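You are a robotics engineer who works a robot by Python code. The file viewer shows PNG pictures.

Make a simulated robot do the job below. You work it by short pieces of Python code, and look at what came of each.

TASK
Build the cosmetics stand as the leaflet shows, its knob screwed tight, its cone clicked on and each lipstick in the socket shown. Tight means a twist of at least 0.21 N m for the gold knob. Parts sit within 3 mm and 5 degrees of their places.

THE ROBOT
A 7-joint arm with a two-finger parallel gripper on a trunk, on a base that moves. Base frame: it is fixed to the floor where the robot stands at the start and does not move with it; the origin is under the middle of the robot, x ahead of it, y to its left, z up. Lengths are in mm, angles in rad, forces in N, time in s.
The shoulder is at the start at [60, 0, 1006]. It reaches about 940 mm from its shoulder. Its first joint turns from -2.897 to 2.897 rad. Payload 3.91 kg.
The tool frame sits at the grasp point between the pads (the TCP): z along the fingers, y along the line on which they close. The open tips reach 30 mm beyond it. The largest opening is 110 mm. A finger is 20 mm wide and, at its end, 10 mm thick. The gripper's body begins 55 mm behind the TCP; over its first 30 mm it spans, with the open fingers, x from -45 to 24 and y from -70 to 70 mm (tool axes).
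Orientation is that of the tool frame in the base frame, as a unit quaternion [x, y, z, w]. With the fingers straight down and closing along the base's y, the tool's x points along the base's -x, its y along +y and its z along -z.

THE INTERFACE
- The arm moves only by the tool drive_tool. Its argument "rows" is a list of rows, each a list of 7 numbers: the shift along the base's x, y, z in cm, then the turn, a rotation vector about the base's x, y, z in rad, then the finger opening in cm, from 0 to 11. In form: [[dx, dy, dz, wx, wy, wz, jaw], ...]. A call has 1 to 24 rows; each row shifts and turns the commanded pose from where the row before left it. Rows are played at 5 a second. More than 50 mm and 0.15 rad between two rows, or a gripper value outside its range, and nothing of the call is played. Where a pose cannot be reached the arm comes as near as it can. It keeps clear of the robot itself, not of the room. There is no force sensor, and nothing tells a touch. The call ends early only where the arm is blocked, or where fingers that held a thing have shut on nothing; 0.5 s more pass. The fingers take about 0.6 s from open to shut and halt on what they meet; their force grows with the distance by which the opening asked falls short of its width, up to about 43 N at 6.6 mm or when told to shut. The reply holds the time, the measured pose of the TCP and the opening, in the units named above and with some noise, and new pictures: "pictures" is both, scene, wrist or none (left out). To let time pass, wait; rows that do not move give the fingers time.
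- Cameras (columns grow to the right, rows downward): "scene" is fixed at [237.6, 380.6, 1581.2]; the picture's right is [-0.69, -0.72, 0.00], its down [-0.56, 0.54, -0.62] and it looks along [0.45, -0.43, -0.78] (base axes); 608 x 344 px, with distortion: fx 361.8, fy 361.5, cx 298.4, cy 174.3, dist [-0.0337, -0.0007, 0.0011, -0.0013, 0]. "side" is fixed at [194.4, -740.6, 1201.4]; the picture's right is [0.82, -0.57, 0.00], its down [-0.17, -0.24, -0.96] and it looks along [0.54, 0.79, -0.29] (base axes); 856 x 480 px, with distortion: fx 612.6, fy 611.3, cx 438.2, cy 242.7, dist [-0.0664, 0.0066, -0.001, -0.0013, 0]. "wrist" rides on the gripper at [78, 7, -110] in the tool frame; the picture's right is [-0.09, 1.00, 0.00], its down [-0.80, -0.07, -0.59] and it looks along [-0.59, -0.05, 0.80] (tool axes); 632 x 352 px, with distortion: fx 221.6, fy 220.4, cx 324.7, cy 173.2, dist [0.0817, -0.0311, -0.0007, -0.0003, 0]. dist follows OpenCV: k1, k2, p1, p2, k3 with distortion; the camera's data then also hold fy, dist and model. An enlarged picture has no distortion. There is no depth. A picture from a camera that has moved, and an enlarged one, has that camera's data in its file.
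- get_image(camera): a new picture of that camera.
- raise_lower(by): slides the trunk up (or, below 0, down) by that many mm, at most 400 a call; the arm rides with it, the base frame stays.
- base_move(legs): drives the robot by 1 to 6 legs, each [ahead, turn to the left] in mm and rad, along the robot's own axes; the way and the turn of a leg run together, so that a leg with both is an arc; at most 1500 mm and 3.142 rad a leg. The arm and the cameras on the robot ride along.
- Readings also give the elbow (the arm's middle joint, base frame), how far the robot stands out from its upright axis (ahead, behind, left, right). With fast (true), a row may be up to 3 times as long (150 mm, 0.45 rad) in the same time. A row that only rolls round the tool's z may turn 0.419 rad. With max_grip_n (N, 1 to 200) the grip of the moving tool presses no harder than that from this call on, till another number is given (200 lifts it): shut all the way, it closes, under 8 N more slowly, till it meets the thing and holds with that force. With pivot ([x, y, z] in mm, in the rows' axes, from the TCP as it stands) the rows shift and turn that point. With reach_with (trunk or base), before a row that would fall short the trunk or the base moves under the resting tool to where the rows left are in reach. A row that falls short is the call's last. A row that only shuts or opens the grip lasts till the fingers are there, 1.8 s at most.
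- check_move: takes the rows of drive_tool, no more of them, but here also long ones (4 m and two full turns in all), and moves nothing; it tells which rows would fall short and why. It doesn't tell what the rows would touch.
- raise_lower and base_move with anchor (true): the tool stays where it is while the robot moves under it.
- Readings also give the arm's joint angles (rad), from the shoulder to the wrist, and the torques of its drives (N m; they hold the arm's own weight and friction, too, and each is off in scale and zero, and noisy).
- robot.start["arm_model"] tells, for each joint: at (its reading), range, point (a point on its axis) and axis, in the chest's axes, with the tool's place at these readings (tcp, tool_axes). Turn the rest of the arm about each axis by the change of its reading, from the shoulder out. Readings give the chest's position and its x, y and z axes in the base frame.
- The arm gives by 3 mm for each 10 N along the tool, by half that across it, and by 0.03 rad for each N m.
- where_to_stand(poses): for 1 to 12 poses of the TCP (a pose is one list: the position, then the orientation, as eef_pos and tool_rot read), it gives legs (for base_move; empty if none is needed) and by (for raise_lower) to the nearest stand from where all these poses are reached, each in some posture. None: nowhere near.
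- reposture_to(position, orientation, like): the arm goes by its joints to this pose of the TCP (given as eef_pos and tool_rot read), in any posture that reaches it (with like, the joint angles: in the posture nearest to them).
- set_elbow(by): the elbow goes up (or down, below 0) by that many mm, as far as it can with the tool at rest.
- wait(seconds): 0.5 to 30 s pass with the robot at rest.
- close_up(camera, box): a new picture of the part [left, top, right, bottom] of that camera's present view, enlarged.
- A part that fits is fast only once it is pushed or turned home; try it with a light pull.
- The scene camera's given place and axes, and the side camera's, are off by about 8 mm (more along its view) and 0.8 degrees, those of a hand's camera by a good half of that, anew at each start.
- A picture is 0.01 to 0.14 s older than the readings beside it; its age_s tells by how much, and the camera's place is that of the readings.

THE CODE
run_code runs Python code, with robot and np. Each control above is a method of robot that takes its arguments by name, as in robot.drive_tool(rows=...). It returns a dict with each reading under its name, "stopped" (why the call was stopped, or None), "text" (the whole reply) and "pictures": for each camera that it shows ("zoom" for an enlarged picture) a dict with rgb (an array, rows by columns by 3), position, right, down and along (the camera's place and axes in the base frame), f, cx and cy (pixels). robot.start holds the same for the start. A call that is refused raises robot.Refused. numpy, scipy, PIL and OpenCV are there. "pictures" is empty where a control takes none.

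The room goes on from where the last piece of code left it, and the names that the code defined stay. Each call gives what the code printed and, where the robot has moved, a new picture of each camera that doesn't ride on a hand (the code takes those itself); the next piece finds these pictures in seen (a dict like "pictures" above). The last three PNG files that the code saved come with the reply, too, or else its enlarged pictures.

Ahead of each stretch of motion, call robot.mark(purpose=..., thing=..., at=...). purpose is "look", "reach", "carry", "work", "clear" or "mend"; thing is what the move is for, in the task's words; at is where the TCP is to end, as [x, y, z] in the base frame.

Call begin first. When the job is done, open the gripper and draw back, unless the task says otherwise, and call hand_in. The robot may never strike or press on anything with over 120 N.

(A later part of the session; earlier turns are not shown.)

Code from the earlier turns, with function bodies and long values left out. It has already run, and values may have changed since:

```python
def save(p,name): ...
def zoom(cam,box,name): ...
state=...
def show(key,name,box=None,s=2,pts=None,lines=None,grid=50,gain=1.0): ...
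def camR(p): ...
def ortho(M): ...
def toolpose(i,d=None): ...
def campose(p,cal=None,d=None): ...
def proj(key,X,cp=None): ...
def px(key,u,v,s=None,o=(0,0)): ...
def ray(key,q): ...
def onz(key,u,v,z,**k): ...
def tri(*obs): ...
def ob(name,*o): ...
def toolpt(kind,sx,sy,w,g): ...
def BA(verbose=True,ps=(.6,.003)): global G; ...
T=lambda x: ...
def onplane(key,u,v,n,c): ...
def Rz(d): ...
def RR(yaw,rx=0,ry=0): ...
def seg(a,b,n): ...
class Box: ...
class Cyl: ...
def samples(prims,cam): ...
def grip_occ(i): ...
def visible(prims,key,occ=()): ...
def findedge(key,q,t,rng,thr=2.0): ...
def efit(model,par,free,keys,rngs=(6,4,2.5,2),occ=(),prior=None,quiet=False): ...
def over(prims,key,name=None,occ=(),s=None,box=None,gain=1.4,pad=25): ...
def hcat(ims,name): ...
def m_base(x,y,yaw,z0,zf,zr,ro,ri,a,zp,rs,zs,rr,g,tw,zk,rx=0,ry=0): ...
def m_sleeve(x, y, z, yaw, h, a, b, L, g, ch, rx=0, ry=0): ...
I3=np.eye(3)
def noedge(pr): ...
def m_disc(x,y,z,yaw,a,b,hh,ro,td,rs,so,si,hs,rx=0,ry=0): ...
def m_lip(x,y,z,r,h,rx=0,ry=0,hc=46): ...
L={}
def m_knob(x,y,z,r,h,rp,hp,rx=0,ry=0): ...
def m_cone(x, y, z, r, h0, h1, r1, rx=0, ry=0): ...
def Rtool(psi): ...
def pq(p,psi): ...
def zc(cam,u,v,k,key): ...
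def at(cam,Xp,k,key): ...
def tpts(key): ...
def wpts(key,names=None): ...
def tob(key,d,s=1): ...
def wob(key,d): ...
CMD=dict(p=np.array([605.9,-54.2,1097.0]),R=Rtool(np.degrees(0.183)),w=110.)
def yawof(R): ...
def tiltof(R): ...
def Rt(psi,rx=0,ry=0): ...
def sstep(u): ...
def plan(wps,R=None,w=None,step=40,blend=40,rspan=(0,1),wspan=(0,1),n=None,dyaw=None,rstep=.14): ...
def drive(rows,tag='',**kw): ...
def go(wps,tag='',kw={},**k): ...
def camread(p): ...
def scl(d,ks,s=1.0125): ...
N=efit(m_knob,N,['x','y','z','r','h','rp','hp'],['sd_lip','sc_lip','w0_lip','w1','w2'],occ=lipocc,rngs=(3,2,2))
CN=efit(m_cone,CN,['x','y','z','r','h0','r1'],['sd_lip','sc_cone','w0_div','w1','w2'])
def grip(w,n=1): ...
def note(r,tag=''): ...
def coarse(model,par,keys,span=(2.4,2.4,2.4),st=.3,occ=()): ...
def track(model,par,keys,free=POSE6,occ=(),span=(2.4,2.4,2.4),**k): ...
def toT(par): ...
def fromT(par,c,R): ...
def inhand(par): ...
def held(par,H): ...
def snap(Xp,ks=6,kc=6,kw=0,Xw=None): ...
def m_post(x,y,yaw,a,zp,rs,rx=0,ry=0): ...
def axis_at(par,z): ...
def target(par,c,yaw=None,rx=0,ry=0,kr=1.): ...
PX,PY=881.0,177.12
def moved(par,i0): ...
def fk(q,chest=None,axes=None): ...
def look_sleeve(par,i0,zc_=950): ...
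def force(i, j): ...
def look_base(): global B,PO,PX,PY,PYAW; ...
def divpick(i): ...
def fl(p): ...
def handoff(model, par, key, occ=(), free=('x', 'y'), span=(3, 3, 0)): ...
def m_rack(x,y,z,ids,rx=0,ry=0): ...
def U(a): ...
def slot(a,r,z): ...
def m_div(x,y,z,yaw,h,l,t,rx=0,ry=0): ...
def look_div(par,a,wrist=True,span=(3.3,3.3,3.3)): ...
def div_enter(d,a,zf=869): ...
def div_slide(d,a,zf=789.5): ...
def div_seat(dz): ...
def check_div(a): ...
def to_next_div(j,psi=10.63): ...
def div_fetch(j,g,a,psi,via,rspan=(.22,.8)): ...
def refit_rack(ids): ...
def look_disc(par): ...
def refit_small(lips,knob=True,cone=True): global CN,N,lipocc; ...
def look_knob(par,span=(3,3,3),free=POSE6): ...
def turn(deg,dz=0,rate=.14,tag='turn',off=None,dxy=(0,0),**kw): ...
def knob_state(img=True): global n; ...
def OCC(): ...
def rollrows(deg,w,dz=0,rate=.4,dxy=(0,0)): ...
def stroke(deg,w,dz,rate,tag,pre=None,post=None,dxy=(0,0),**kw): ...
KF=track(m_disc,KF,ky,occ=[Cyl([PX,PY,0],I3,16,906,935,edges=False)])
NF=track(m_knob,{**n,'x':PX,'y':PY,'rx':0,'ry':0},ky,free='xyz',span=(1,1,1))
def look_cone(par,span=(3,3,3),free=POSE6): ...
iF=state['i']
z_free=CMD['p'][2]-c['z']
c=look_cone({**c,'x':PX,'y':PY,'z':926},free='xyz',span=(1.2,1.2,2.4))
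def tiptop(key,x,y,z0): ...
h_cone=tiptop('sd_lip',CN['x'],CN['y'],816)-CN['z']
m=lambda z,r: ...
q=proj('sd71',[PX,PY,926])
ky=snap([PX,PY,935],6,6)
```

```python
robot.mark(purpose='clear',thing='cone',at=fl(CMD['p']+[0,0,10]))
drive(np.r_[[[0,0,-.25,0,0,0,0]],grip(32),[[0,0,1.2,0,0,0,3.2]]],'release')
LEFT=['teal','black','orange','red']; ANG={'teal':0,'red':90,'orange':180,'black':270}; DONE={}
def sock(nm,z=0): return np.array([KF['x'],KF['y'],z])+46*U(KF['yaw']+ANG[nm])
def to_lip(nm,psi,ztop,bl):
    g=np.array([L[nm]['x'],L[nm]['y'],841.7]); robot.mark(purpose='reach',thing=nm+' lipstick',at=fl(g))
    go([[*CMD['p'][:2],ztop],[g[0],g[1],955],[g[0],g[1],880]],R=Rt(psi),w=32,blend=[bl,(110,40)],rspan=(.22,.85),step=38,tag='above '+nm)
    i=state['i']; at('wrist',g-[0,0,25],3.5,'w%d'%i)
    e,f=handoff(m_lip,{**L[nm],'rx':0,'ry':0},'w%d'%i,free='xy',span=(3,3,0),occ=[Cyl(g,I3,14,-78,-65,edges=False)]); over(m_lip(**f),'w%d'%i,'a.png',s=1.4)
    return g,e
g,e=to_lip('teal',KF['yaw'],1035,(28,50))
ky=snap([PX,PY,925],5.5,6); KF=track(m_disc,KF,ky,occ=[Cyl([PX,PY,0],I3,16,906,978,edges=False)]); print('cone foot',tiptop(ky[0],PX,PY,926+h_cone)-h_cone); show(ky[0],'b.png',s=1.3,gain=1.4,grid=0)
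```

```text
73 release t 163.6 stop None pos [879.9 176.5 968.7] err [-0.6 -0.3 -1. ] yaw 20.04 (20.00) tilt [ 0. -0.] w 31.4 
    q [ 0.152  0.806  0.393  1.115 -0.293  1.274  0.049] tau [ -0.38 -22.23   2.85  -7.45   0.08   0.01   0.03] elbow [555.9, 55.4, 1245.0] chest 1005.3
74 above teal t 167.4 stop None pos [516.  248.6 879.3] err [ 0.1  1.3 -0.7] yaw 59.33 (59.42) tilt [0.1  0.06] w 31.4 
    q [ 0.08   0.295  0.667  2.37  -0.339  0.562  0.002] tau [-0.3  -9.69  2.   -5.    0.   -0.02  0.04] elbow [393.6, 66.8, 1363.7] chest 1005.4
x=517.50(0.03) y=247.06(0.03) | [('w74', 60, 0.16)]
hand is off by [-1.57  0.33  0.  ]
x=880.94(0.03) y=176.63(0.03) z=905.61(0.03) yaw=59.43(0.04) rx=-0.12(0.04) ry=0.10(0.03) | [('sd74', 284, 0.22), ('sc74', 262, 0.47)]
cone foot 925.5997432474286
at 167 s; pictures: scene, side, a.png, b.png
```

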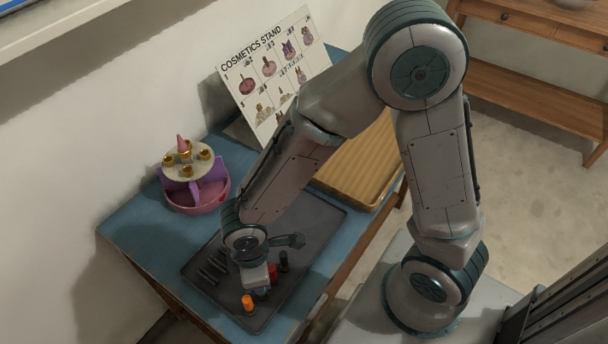

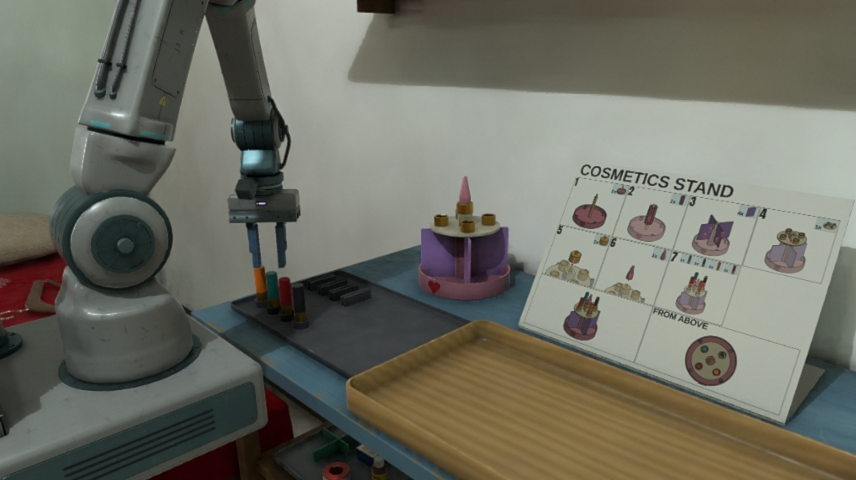

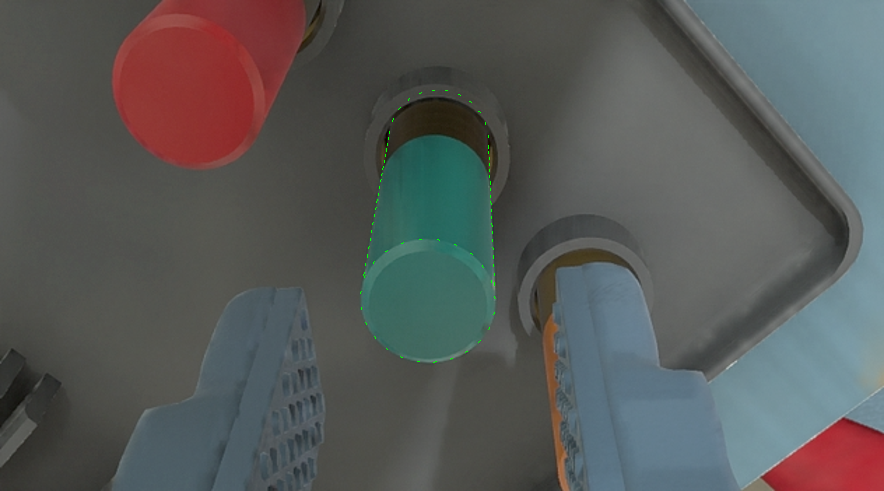

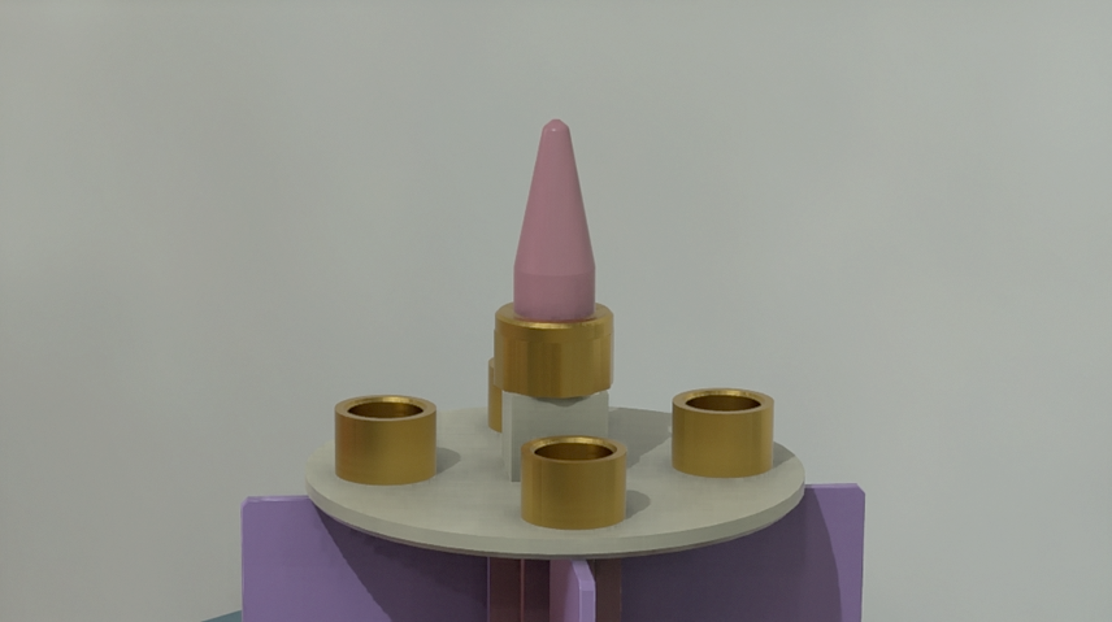

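```python
a=onz('w38',808,360,786.7,s=1.8); b=onz('w38',946,349,786.7,s=1.8); print('socket bore about',np.linalg.norm(a-b))
def m_lip2(x,y,z,r,h,rx=0,ry=0):
    R=RR(0,rx,ry); return [Cyl([x,y,z],R,r,-h+.8,-1,n=(30,24,50))]
def stack_occ(): return noedge(m_disc(**KF)+m_knob(**NF)+m_cone(**{**CN,'x':PX,'y':PY,'z':925.7,'h1':52,'r1':3.1})+[p for q in DONE.values() for p in m_lip2(**q)])
def look_lip(nm,par,span=(2.7,2.7,2.7),free='xyz'):
    c=[par['x'],par['y'],par['z']-50]; ky=snap(c,6,6,4.5,[par['x'],par['y'],par['z']-65]); kw='w%d'%state['i']; occ=stack_occ()
    n=track(m_lip2,par,ky,span=span,free=free,occ=occ,prior={'rx':.5,'ry':.5}); print('foot',axis_at(n,n['z']-73.7)-sock(nm))
    hcat([over(m_lip2(**n),ky[0],box=[330,60,530,420],s=2,occ=occ),over(m_lip2(**n),ky[1],box=[220,60,390,300],s=3,occ=occ),show(kw,None,box=[180,0,450,351],s=2,gain=1.4,grid=0)],'a.png'); return n
def lip_fetch(nm,g,e,via,psi=None):
    drive(np.r_[plan([g-.35*e],step=13),grip(32),grip(0)],'grip '+nm,max_grip_n=20)
    assert 17<state['w']<22
    par={**L[nm],'r':9.7,'h':73.7,'rx':0,'ry':0}; Hh=inhand(par); robot.mark(purpose='carry',thing=nm+' lipstick',at=fl(sock(nm,959.4)))
    rows=plan([[*CMD['p'][:2],1005]]+via+[sock(nm,985)],R=None if psi is None else Rt(psi),blend=[(125,140),(60,25)],rspan=(.2,.8),step=36)
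    t=robot.check_move(rows=rows.tolist())['text']; assert 'every row' in t,t
    drive(rows,nm+' over socket'); return look_lip(nm,held(par,Hh))
l=lip_fetch('teal',g,e,[[880,236,1000]])
```

```text
socket bore about 20.538700288355273
75 grip teal t 169.7 stop None pos [517.1 246.1 838.7] err [ 0.6 -1.  -3. ] yaw 59.33 (59.42) tilt [ 0. -0.] w 18.9 
    q [-0.023  0.396  0.555  2.391 -0.473  0.456  0.12 ] tau [ -0.78 -11.49   2.02  -3.87   0.02  -0.02   0.04] elbow [427.3, 87.7, 1347.9] chest 1005.4
76 teal over socket t 173.8 stop None pos [903.4 214.1 985.7] err [-0.9 -2.1  0.7] yaw 59.33 (59.42) tilt [0.04 0.16] w 18.4 
    q [ 0.113  0.937  0.527  0.855 -0.419  1.433 -0.572] tau [ -0.78 -23.6    3.3   -7.02  -0.03  -0.06   0.05] elbow [582.3, 70.2, 1206.4] chest 1005.4
x=903.24(0.06) y=214.57(0.04) z=983.75(0.08) | [('sd76', 38, 0.27), ('sc76', 84, 0.34)]
foot [ -1.098  -1.663 910.051]
at 174 s; pictures: scene, side, a.png
```

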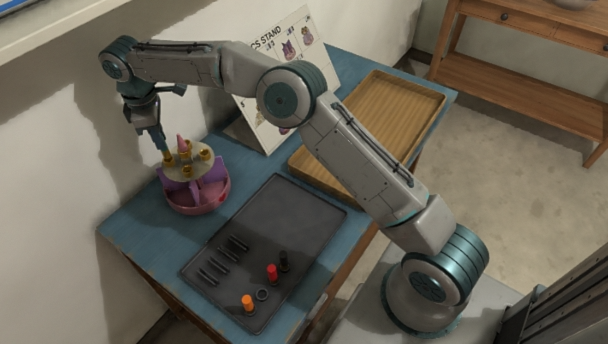

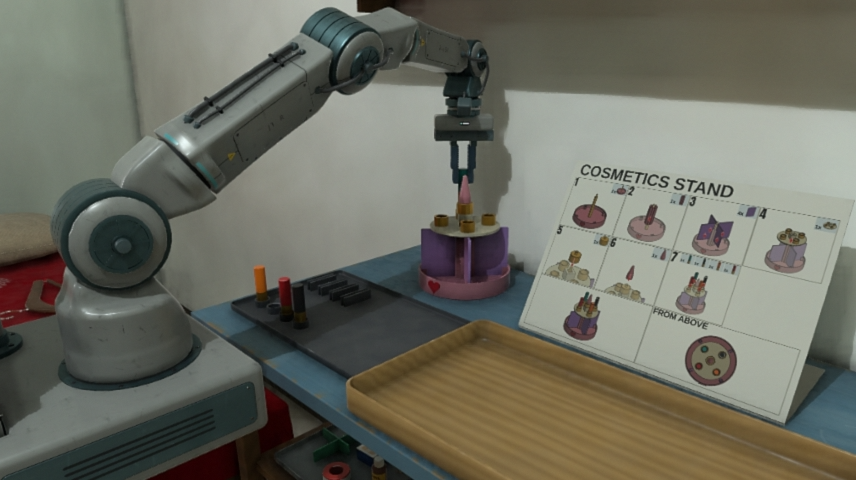

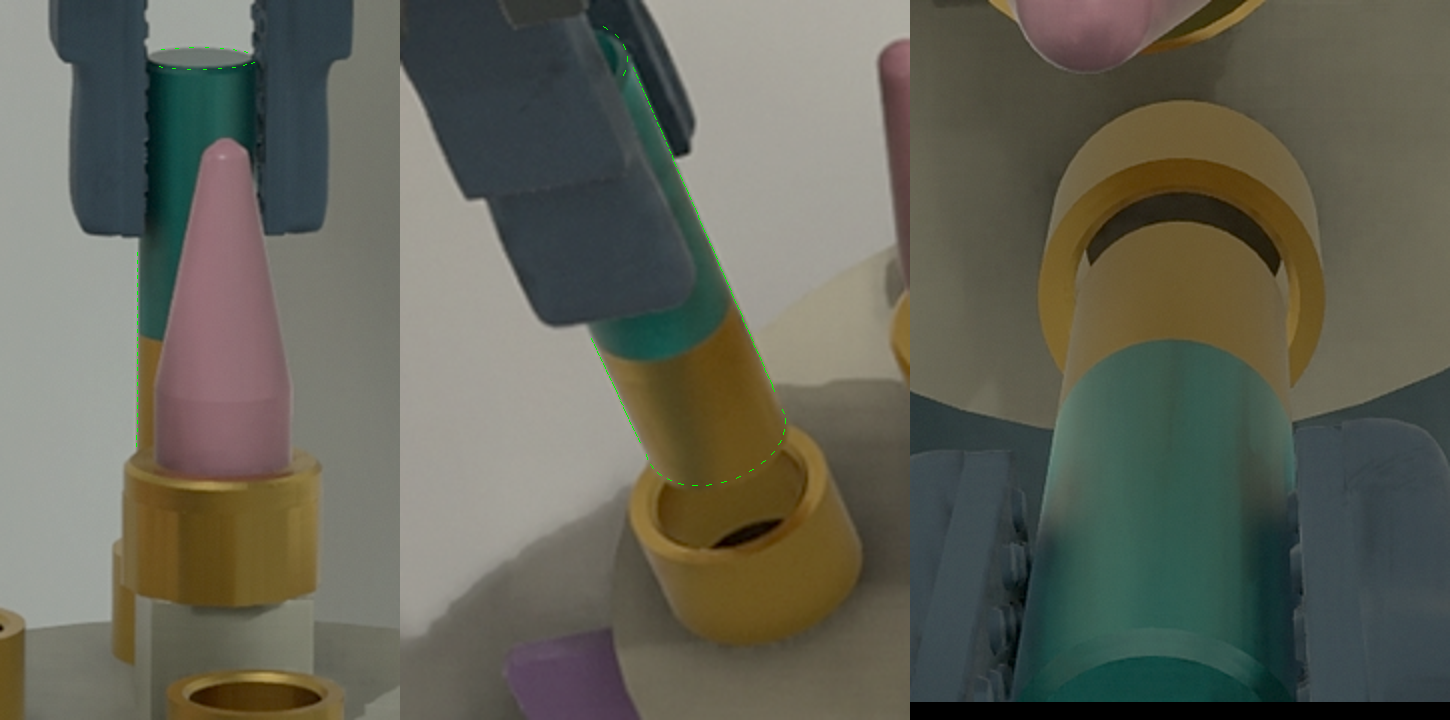

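```python
def lip_enter(nm,l,k=None):
    global iF
    iF=i0=state['i']; e=(sock(nm)-axis_at(l,l['z']-73.7))*[1,1,0]; p=CMD['p']+(e*.55 if k is None else np.r_[k,0]); dz=895-(l['z']-73.7)
    go([p+[0,0,dz+8],p+[0,0,dz]],step=3.2,blend=2,tag='enter'); f=force(state['i'],i0); print('force',f)
    return look_lip(nm,moved(l,i0),span=(2.1,2.1,4.5)),f
l,f=lip_enter('teal',l,(.7,.8))
```

```text
77 enter t 175.7 stop None pos [906.2 217.6 969.7] err [ 1.2  0.6 -0.2] yaw 59.33 (59.42) tilt [-0.07  0.36] w 18.4 
    q [ 0.106  0.956  0.52   0.862 -0.422  1.41  -0.567] tau [ -1.23 -23.91   3.71  -7.58   0.09  -0.47  -0.02] elbow [589.3, 73.0, 1196.6] chest 1005.4
force [-1.6 -1.3 -0.5]
x=904.72(0.05) y=216.76(0.04) z=968.48(0.10) | [('sd77', 21, 0.04), ('sc77', 66, 0.35)]
foot [  0.383   0.531 894.782]
at 176 s; pictures: scene, side, a.png
```

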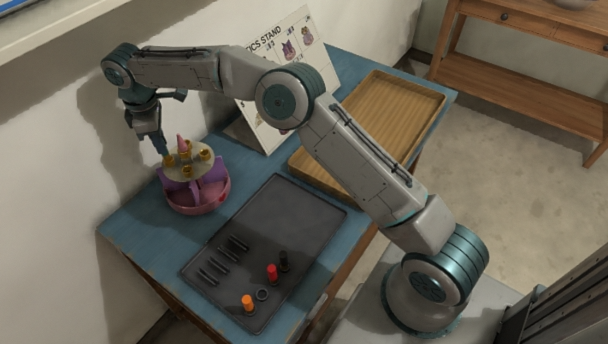

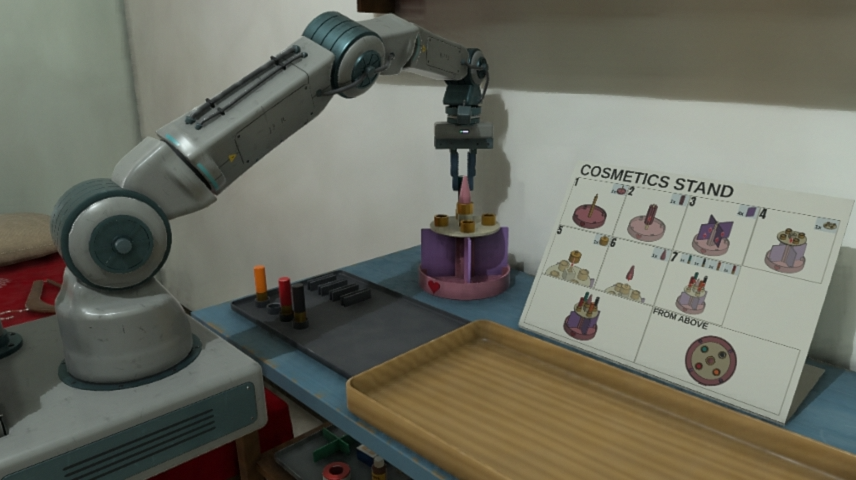

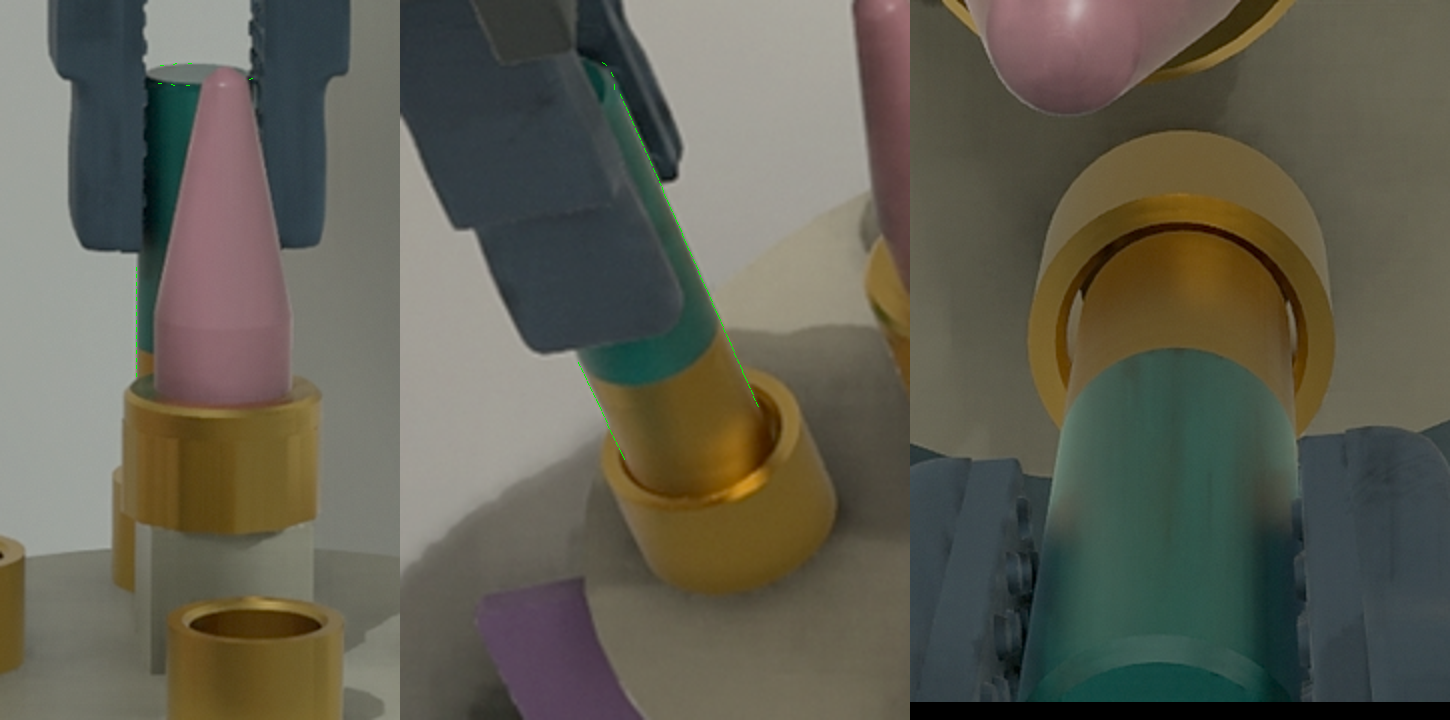

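```python
def lip_seat(nm,l):
    i0=state['i']; e=(sock(nm)-axis_at(l,l['z']-73.7))*[1,1,0]
    go([CMD['p']+e*.5+[0,0,881.3-(l['z']-73.7)]],step=5,tag='seat'); f=force(state['i'],iF); print('force',f)
    l=look_lip(nm,moved(l,i0),span=(1.5,1.5,3)); import shutil; shutil.copy('a.png','b.png')
    assert abs(l['z']-955.4)<1.6
    robot.mark(purpose='clear',thing=nm+' lipstick',at=fl(CMD['p']+[0,0,12]))
    drive(np.r_[grip(32),[[0,0,1.2,0,0,0,3.2]]],'release'); DONE[nm]=l
lip_seat('teal',l); g,e=to_lip('black',KF['yaw']-90,1030,(25,50))
```

```text
78 seat t 176.6 stop None pos [905.3 218.4 958.4] err [0.5 1.6 1.9] yaw 59.33 (59.42) tilt [-0.1  -0.06] w 18.4 
    q [ 0.112  0.958  0.517  0.895 -0.424  1.375 -0.56 ] tau [ -0.25 -21.82   3.93  -6.92   0.23  -0.29  -0.02] elbow [586.9, 71.9, 1201.4] chest 1005.5
force [-0.7 -0.9  1.5]
x=904.56(0.09) y=217.09(0.06) z=956.51(0.13) | [('sd78', 9, 0.03), ('sc78', 46, 0.43)]
foot [  0.228   0.858 882.808]
79 release t 177.6 stop None pos [904.6 217.5 968.2] err [-0.2  0.7 -0.3] yaw 59.33 (59.42) tilt [ 0. -0.] w 32.3 
    q [ 0.108  0.953  0.517  0.874 -0.421  1.4   -0.567] tau [ -0.78 -23.07   3.49  -7.27   0.05   0.04  -0.01] elbow [586.0, 74.1, 1199.4] chest 1005.4
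Traceback (most recent call last):
  File "code76", line 9, in <module>
    lip_seat('teal',l); g,e=to_lip('black',KF['yaw']-90,1030,(25,50))
                            ~~~~~~^^^^^^^^^^^^^^^^^^^^^^^^^^^^^^^^^^^
  File "code73", line 8, in to_lip
    go([[*CMD['p'][:2],ztop],[g[0],g[1],955],[g[0],g[1],880]],R=Rt(psi),w=32,blend=[bl,(110,40)],rspan=(.22,.85),step=38,tag='above '+nm)
    ~~^^^^^^^^^^^^^^^^^^^^^^^^^^^^^^^^^^^^^^^^^^^^^^^^^^^^^^^^^^^^^^^^^^^^^^^^^^^^^^^^^^^^^^^^^^^^^^^^^^^^^^^^^^^^^^^^^^^^^^^^^^^^^^^^^^^
  File "code21", line 32, in go
    def go(wps,tag='',kw={},**k): return drive(plan(wps,**k),tag,**kw)
                                         ~~~~~^^^^^^^^^^^^^^^^^^^^^^^^
  File "code21", line 26, in drive
    rows=np.asarray(rows,float); r=robot.drive_tool(rows=rows.round(6).tolist(),pictures='none',**kw)
                                   ~~~~~~~~~~~~~~~~^^^^^^^^^^^^^^^^^^^^^^^^^^^^^^^^^^^^^^^^^^^^^^^^^^
Refused: row 13 steps farther than a row can; nothing moved
at 178 s; pictures: scene, side, a.png, b.png
```

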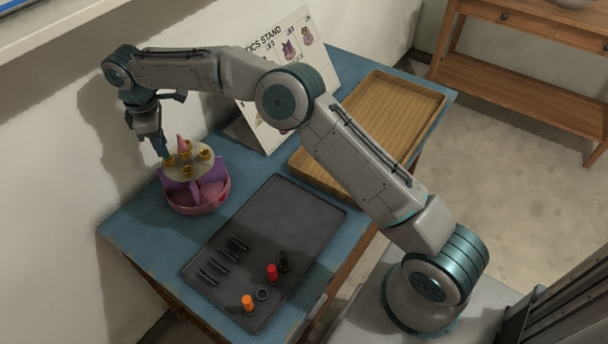

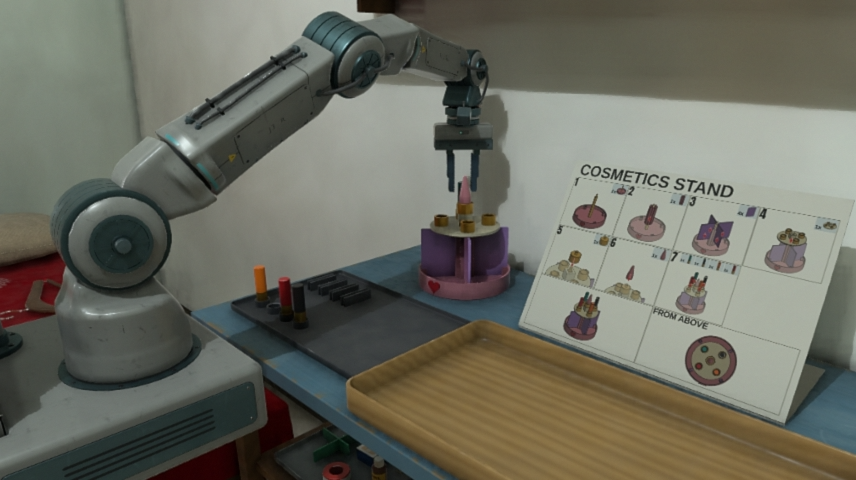

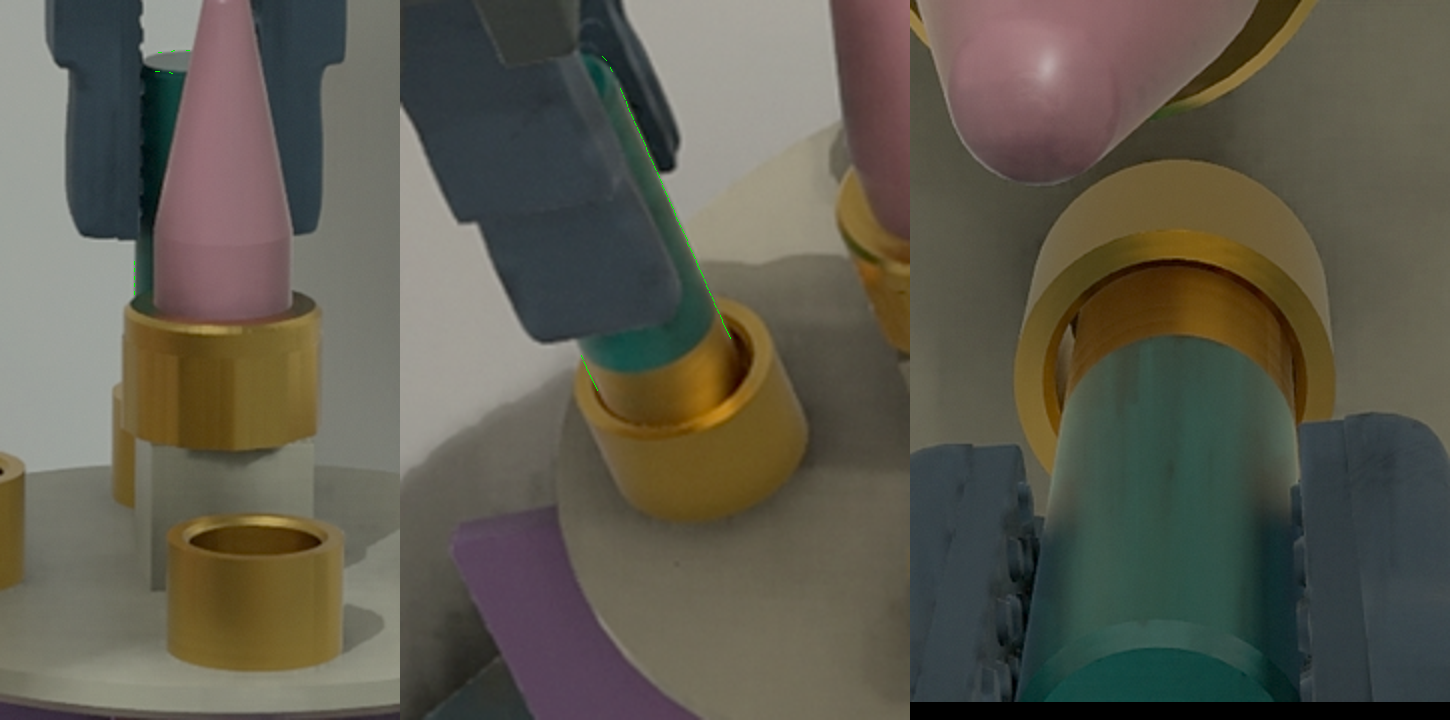

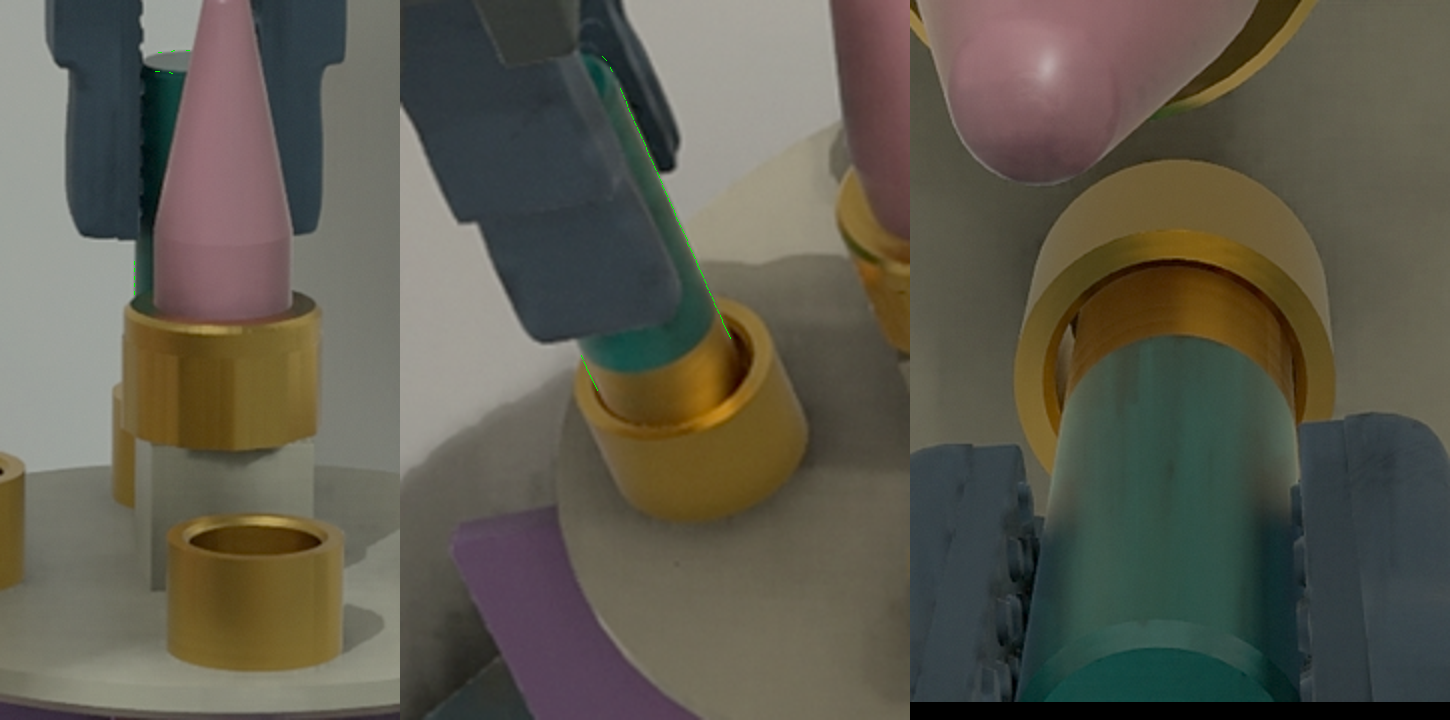

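```python
g,e=to_lip('black',45,1022,(25,50))
def check_lips():
    ky=snap([PX,PY,925],5.5,6)
    for nm in list(DONE):
        q=DONE.pop(nm); occ=stack_occ(); print(nm,end=' '); q=track(m_lip2,q,ky,occ=occ,span=(2,2,2)); DONE[nm]=q; print('   foot',axis_at(q,q['z']-73.7)-sock(nm))
    hcat([show(ky[0],None,box=[200,40,660,450],s=1.6,gain=1.4,grid=0),show(ky[1],None,box=[120,0,500,346],s=2,gain=1.4,grid=0)],'b.png')
check_lips()
```

```text
80 above black t 181.2 stop None pos [530.4 164.2 879.2] err [-1.1 -0.6 -0.8] yaw 44.92 (45.00) tilt [ 0. -0.] w 32.3 
    q [ 0.272  0.206  0.592  2.471 -0.237  0.51  -0.082] tau [-0.54 -8.58  1.06 -4.34 -0.03 -0.1   0.03] elbow [369.7, 40.2, 1370.1] chest 1005.4
x=532.78(0.05) y=164.77(0.03) | [('w80', 56, 0.32)]
hand is off by [-1.37 -0.01  0.  ]
teal x=904.45(0.09) y=216.94(0.07) z=954.73(0.11) rx=-0.05(0.12) ry=0.04(0.20) | [('sd80', 31, 0.02), ('sc80', 100, 0.4)]
   foot [  0.069   0.642 881.03 ]
at 181 s; pictures: scene, side, a.png, b.png
```

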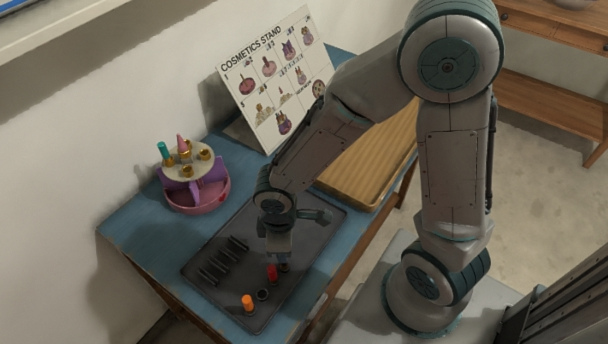

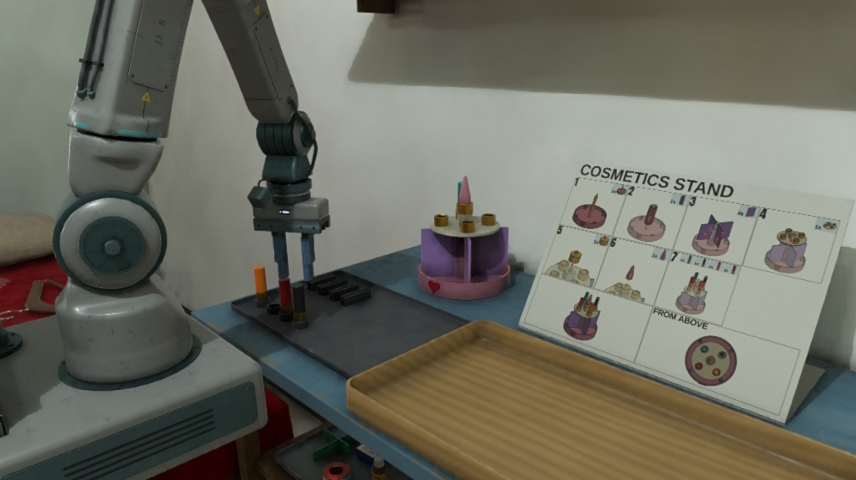

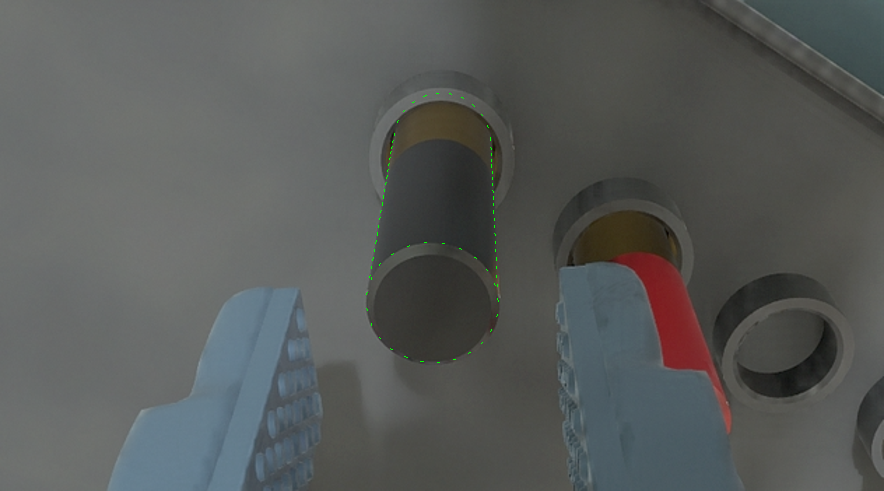

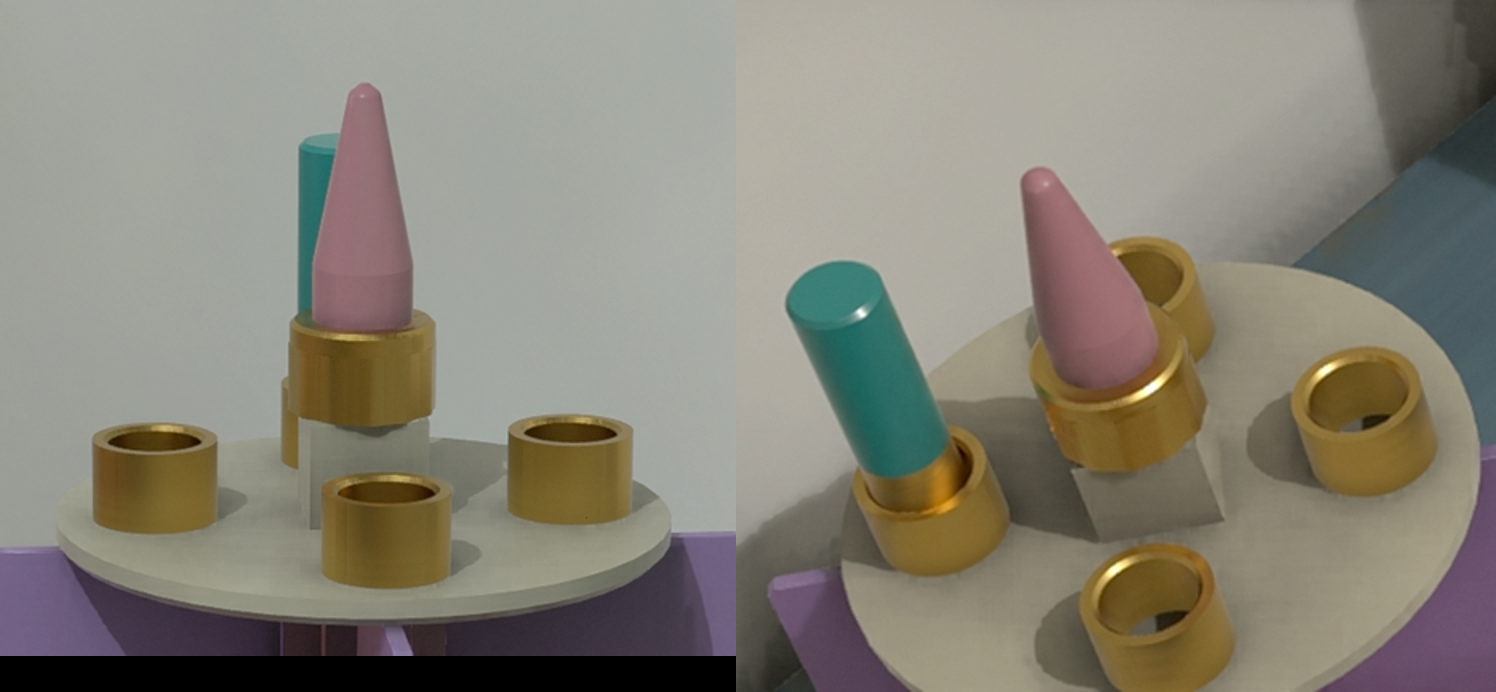

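```python
l=lip_fetch('black',g,e,[[900,122,1000]],psi=KF['yaw']-45)
```

```text
81 grip black t 183.6 stop None pos [532.7 165.  841.7] err [0.7 0.2 0. ] yaw 44.77 (45.00) tilt [-0.17 -0.19] w 18.2 
    q [ 0.195  0.325  0.52   2.489 -0.421  0.4    0.093] tau [-0.66 -9.78  1.64 -3.92  0.04  0.06  0.03] elbow [410.8, 43.2, 1357.7] chest 1005.6
82 black over socket t 187.5 stop None pos [919.2 153.2 983.5] err [-1.3 -0.  -1.5] yaw 14.25 (14.43) tilt [-0.11 -0.01] w 18.1 
    q [ 0.168  0.923  0.422  0.857 -0.337  1.414  0.084] tau [  0.01 -24.15   2.87  -7.26  -0.01  -0.08   0.05] elbow [583.3, 49.2, 1206.0] chest 1005.2
x=917.99(0.05) y=152.01(0.04) z=978.49(0.08) | [('sd82', 95, 0.59), ('sc82', 50, 0.15)]
foot [ -2.553  -1.221 904.79 ]
at 188 s; pictures: scene, side, a.png
```

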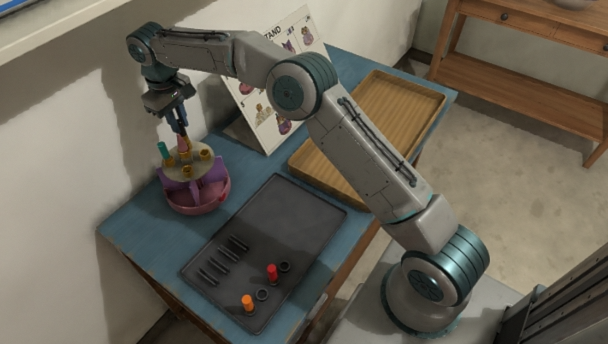

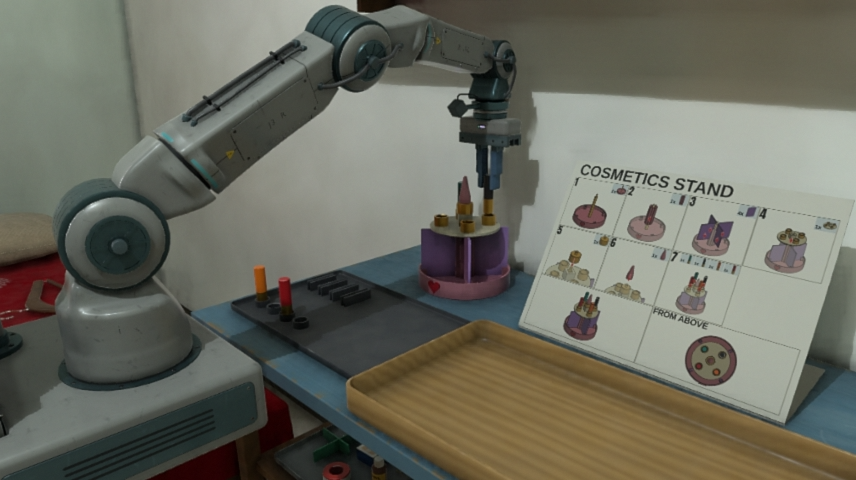

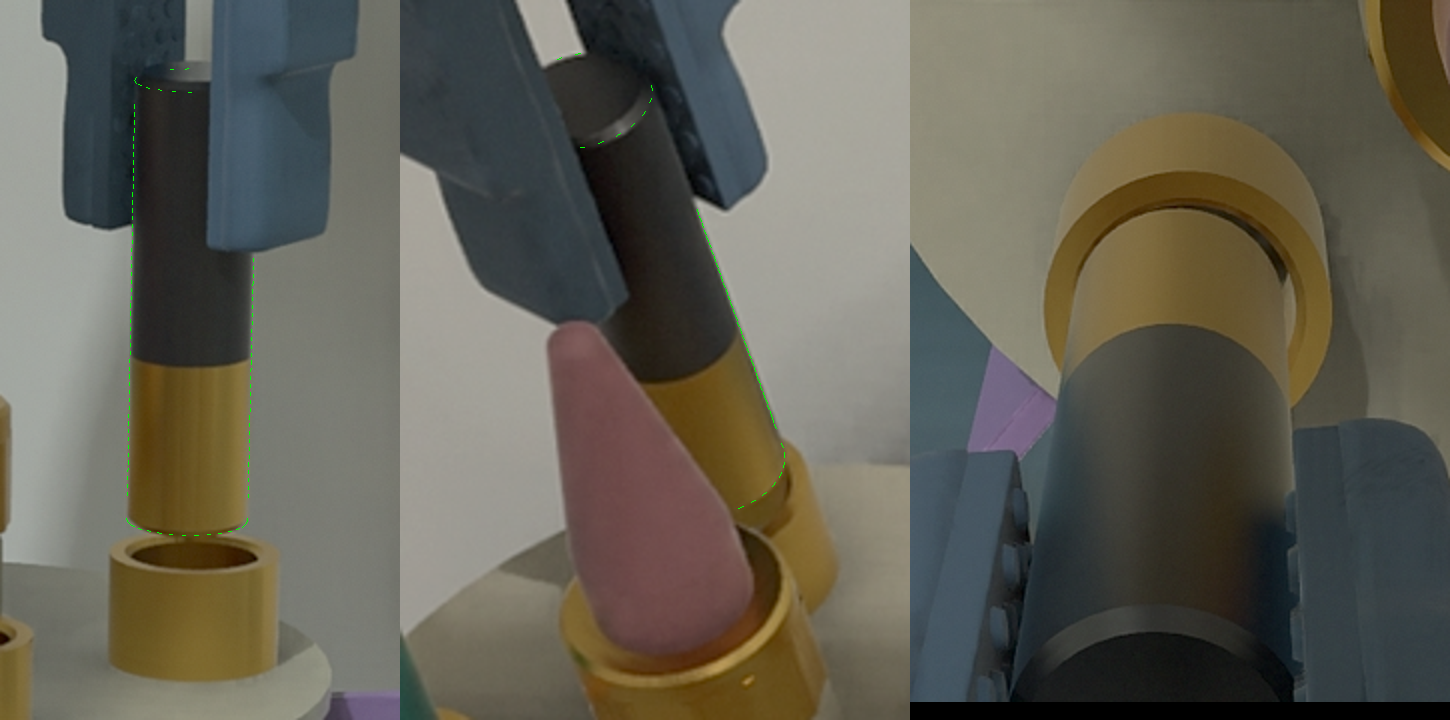

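```python
l=efit(m_lip2,{**l,'r':9.5,'h':74.3,'z':l['z']+.6},['x','y','z','r','h','rx','ry'],['sd82','sc82'],occ=stack_occ(),rngs=(3,2,2),prior={'rx':.4,'ry':.4}); print(axis_at(l,l['z']-73.7)-sock('black'))
def m_sock(x,y,z,rx=0,ry=0): return [Cyl([x,y,z],I3,13.77,-18,0,n=(40,40,4))]
def wrist_rel(nm,l):
    kw='w%d'%state['i']; lw=track(m_lip2,l,[kw],free=['x','y','rx','ry'],span=(3,3,0),quiet=True,prior={'rx':.3,'ry':.3}); s=sock(nm,899.63)
    sw=track(m_sock,dict(x=s[0],y=s[1],z=s[2]),[kw],free='xy',span=(3,3,0),occ=noedge(m_lip2(**lw)),quiet=True)
    o=axis_at(lw,lw['z']-73.7)[:2]-[sw['x'],sw['y']]; print('wrist: foot off by',o.round(2)); return o
wrist_rel('black',l)
```

```text
x=917.62(0.09) y=151.80(0.07) z=978.66(0.17) r=9.45(0.02) h=73.81(0.19) rx=0.03(0.09) ry=-0.07(0.11) | [('sd82', 99, 0.18), ('sc82', 63, 0.16)]
[ -2.833  -1.385 904.955]
wrist: foot off by [-8.19 -1.32]
at 188 s; pictures: none, as the robot has not moved
```

```python
iF=i0=state['i']
drive([[.1,.045,-.02,0,0,0,0],[.1,.045,-.05,0,0,0,0],[.03,.01,-.1,0,0,0,0],[0,0,-.2,0,0,0,0],[0,0,-.25,0,0,0,0],[0,0,-.25,0,0,0,0],[0,0,-.13,0,0,0,0]],'enter')
f=force(state['i'],i0); print(f); l=look_lip('black',moved(l,i0),span=(2.1,2.1,4.5))
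```

```text
83 enter t 189.1 stop None pos [922.6 154.2 977.1] err [-0.2 -0.   2.1] yaw 14.25 (14.43) tilt [ 0. -0.] w 18.1 
    q [ 0.164  0.941  0.419  0.845 -0.339  1.408  0.082] tau [ -0.77 -22.27   2.55  -7.42   0.01  -0.2    0.01] elbow [586.1, 51.0, 1201.0] chest 1005.3
[-0.7 -0.6  1.5]
x=921.26(0.04) y=153.14(0.04) z=971.40(0.17) | [('sd83', 84, 0.26), ('sc83', 41, 0.17)]
foot [  0.808  -0.049 897.7  ]
at 189 s; pictures: scene, side, a.png
```

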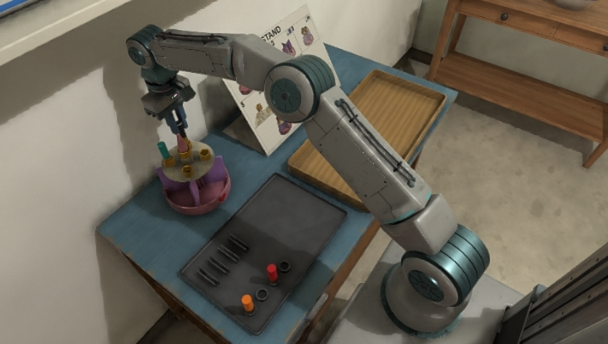

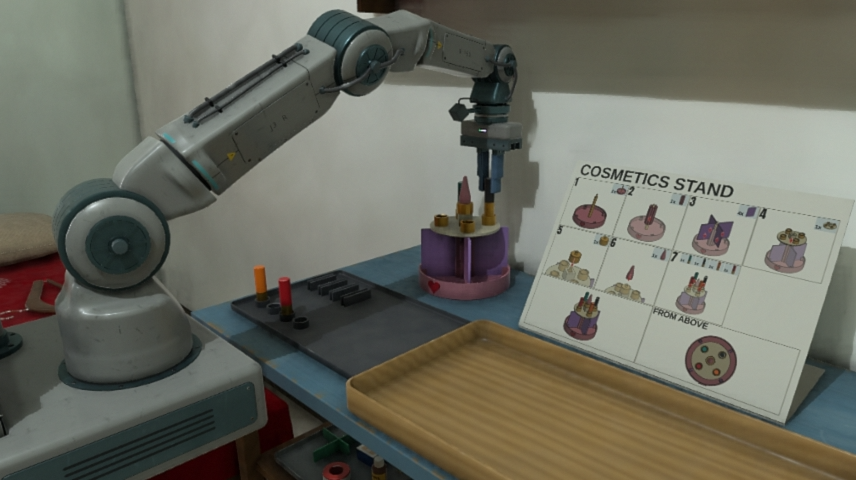

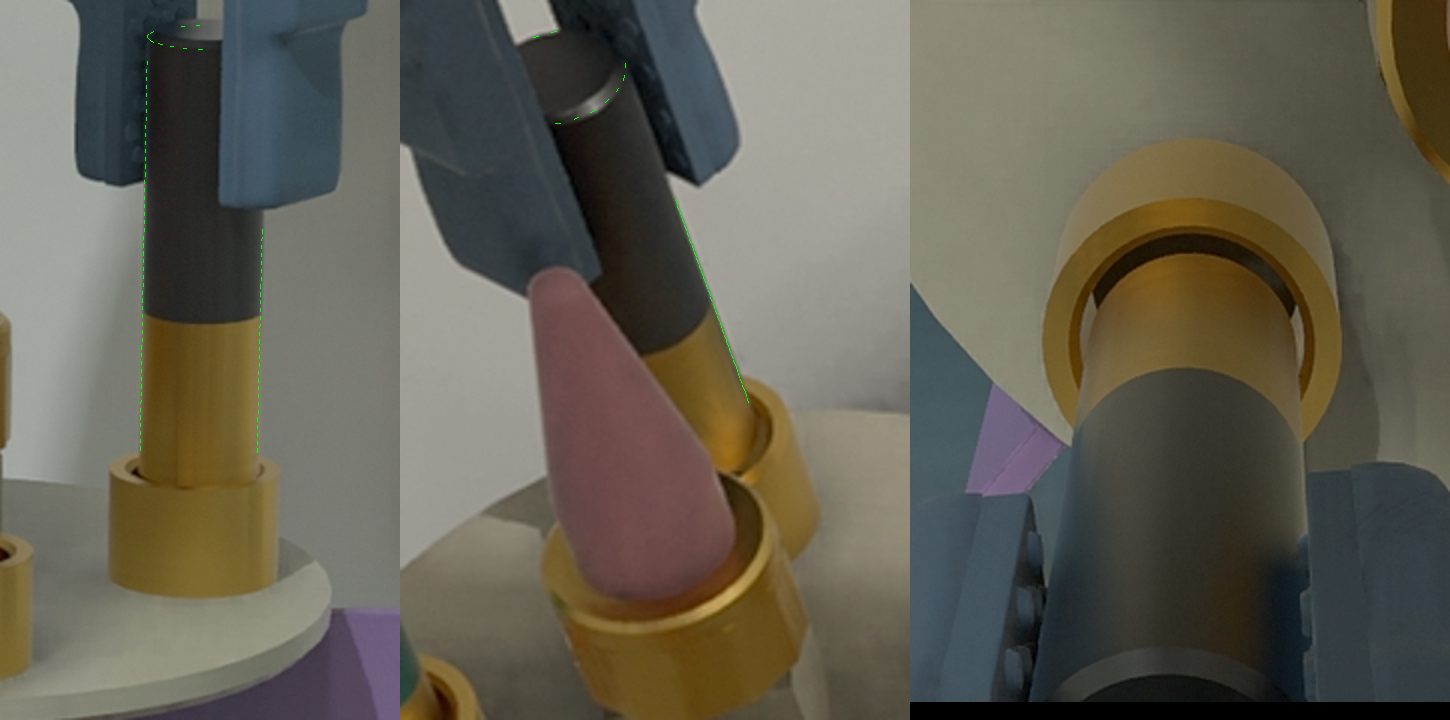

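```python
i0=state['i']; drive([[-.05,-.005,0,0,0,0,0],[-.025,0,-.1,0,0,0,0],[0,0,-.2,0,0,0,0]],'ease in'); f=force(state['i'],iF); print(f); l=look_lip('black',moved(l,i0),span=(1.8,1.8,4.5))
assert l['z']-73.7<895.5 and f[2]<3
lip_seat('black',l); g,e=to_lip('orange',KF['yaw']-45,1030,(22,40)); check_lips()
```

```text
84 ease in t 190.0 stop None pos [921.7 153.8 972.5] err [-0.4 -0.4  0.5] yaw 14.25 (14.43) tilt [-0.11 -0.01] w 18.1 
    q [ 0.164  0.939  0.417  0.857 -0.339  1.398  0.086] tau [ -0.21 -24.24   3.02  -7.28   0.1   -0.11   0.05] elbow [586.1, 51.0, 1201.0] chest 1005.2
[ 0.  -0.4 -0.1]
x=920.62(0.04) y=153.63(0.03) z=968.06(0.11) | [('sd84', 80, 0.14), ('sc84', 58, 0.22)]
foot [  0.164   0.446 894.358]
85 seat t 191.2 stop None pos [922.5 153.1 959.7] err [ 0.5 -0.9  0.8] yaw 14.25 (14.43) tilt [-0.11 -0.01] w 18.1 
    q [ 0.168  0.946  0.414  0.881 -0.339  1.368  0.087] tau [ -0.77 -21.94   2.66  -7.12   0.08  -0.11  -0.03] elbow [586.5, 51.2, 1198.3] chest 1005.3
force [-0.2 -0.6  2. ]
x=920.54(0.05) y=152.73(0.04) z=955.15(0.17) | [('sd85', 64, 0.29), ('sc85', 29, 0.12)]
foot [  0.086  -0.46  881.453]
86 release t 192.3 stop None pos [921.6 153.7 971.4] err [-0.4 -0.3  0.5] yaw 14.25 (14.43) tilt [-0.11 -0.01] w 32.1 
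    q [ 0.168  0.935  0.414  0.867 -0.335  1.391  0.084] tau [ -0.12 -23.81   3.01  -7.12   0.08   0.     0.01] elbow [586.9, 49.6, 1204.5] chest 1005.2
87 above orange t 196.3 stop None pos [509.8 290.  879.3] err [ 1.4  1.5 -0.7] yaw 14.25 (14.43) tilt [-0.11 -0.01] w 32.1 
    q [-0.099  0.33   0.59   2.299 -0.33   0.59   0.873] tau [ -0.99 -10.51   1.78  -4.94  -0.06  -0.06   0.06] elbow [400.4, 93.2, 1357.3] chest 1005.2
x=508.65(0.04) y=287.49(0.02) | [('w87', 55, 0.13)]
hand is off by [-0.06  1.17  0.  ]
teal x=904.47(0.09) y=216.95(0.06) z=954.71(0.11) rx=0.11(0.13) ry=-0.06(0.21) | [('sd87', 31, 0.01), ('sc87', 102, 0.34)]
   foot [  0.212   0.856 881.007]
black x=921.27(0.08) y=153.05(0.06) z=956.80(0.09) rx=-0.24(0.12) ry=0.40(0.15) | [('sd87', 99, 0.33), ('sc87', 63, 0.15)]
   foot [  0.222  -0.499 883.102]
at 196 s; pictures: scene, side, a.png, b.png
```

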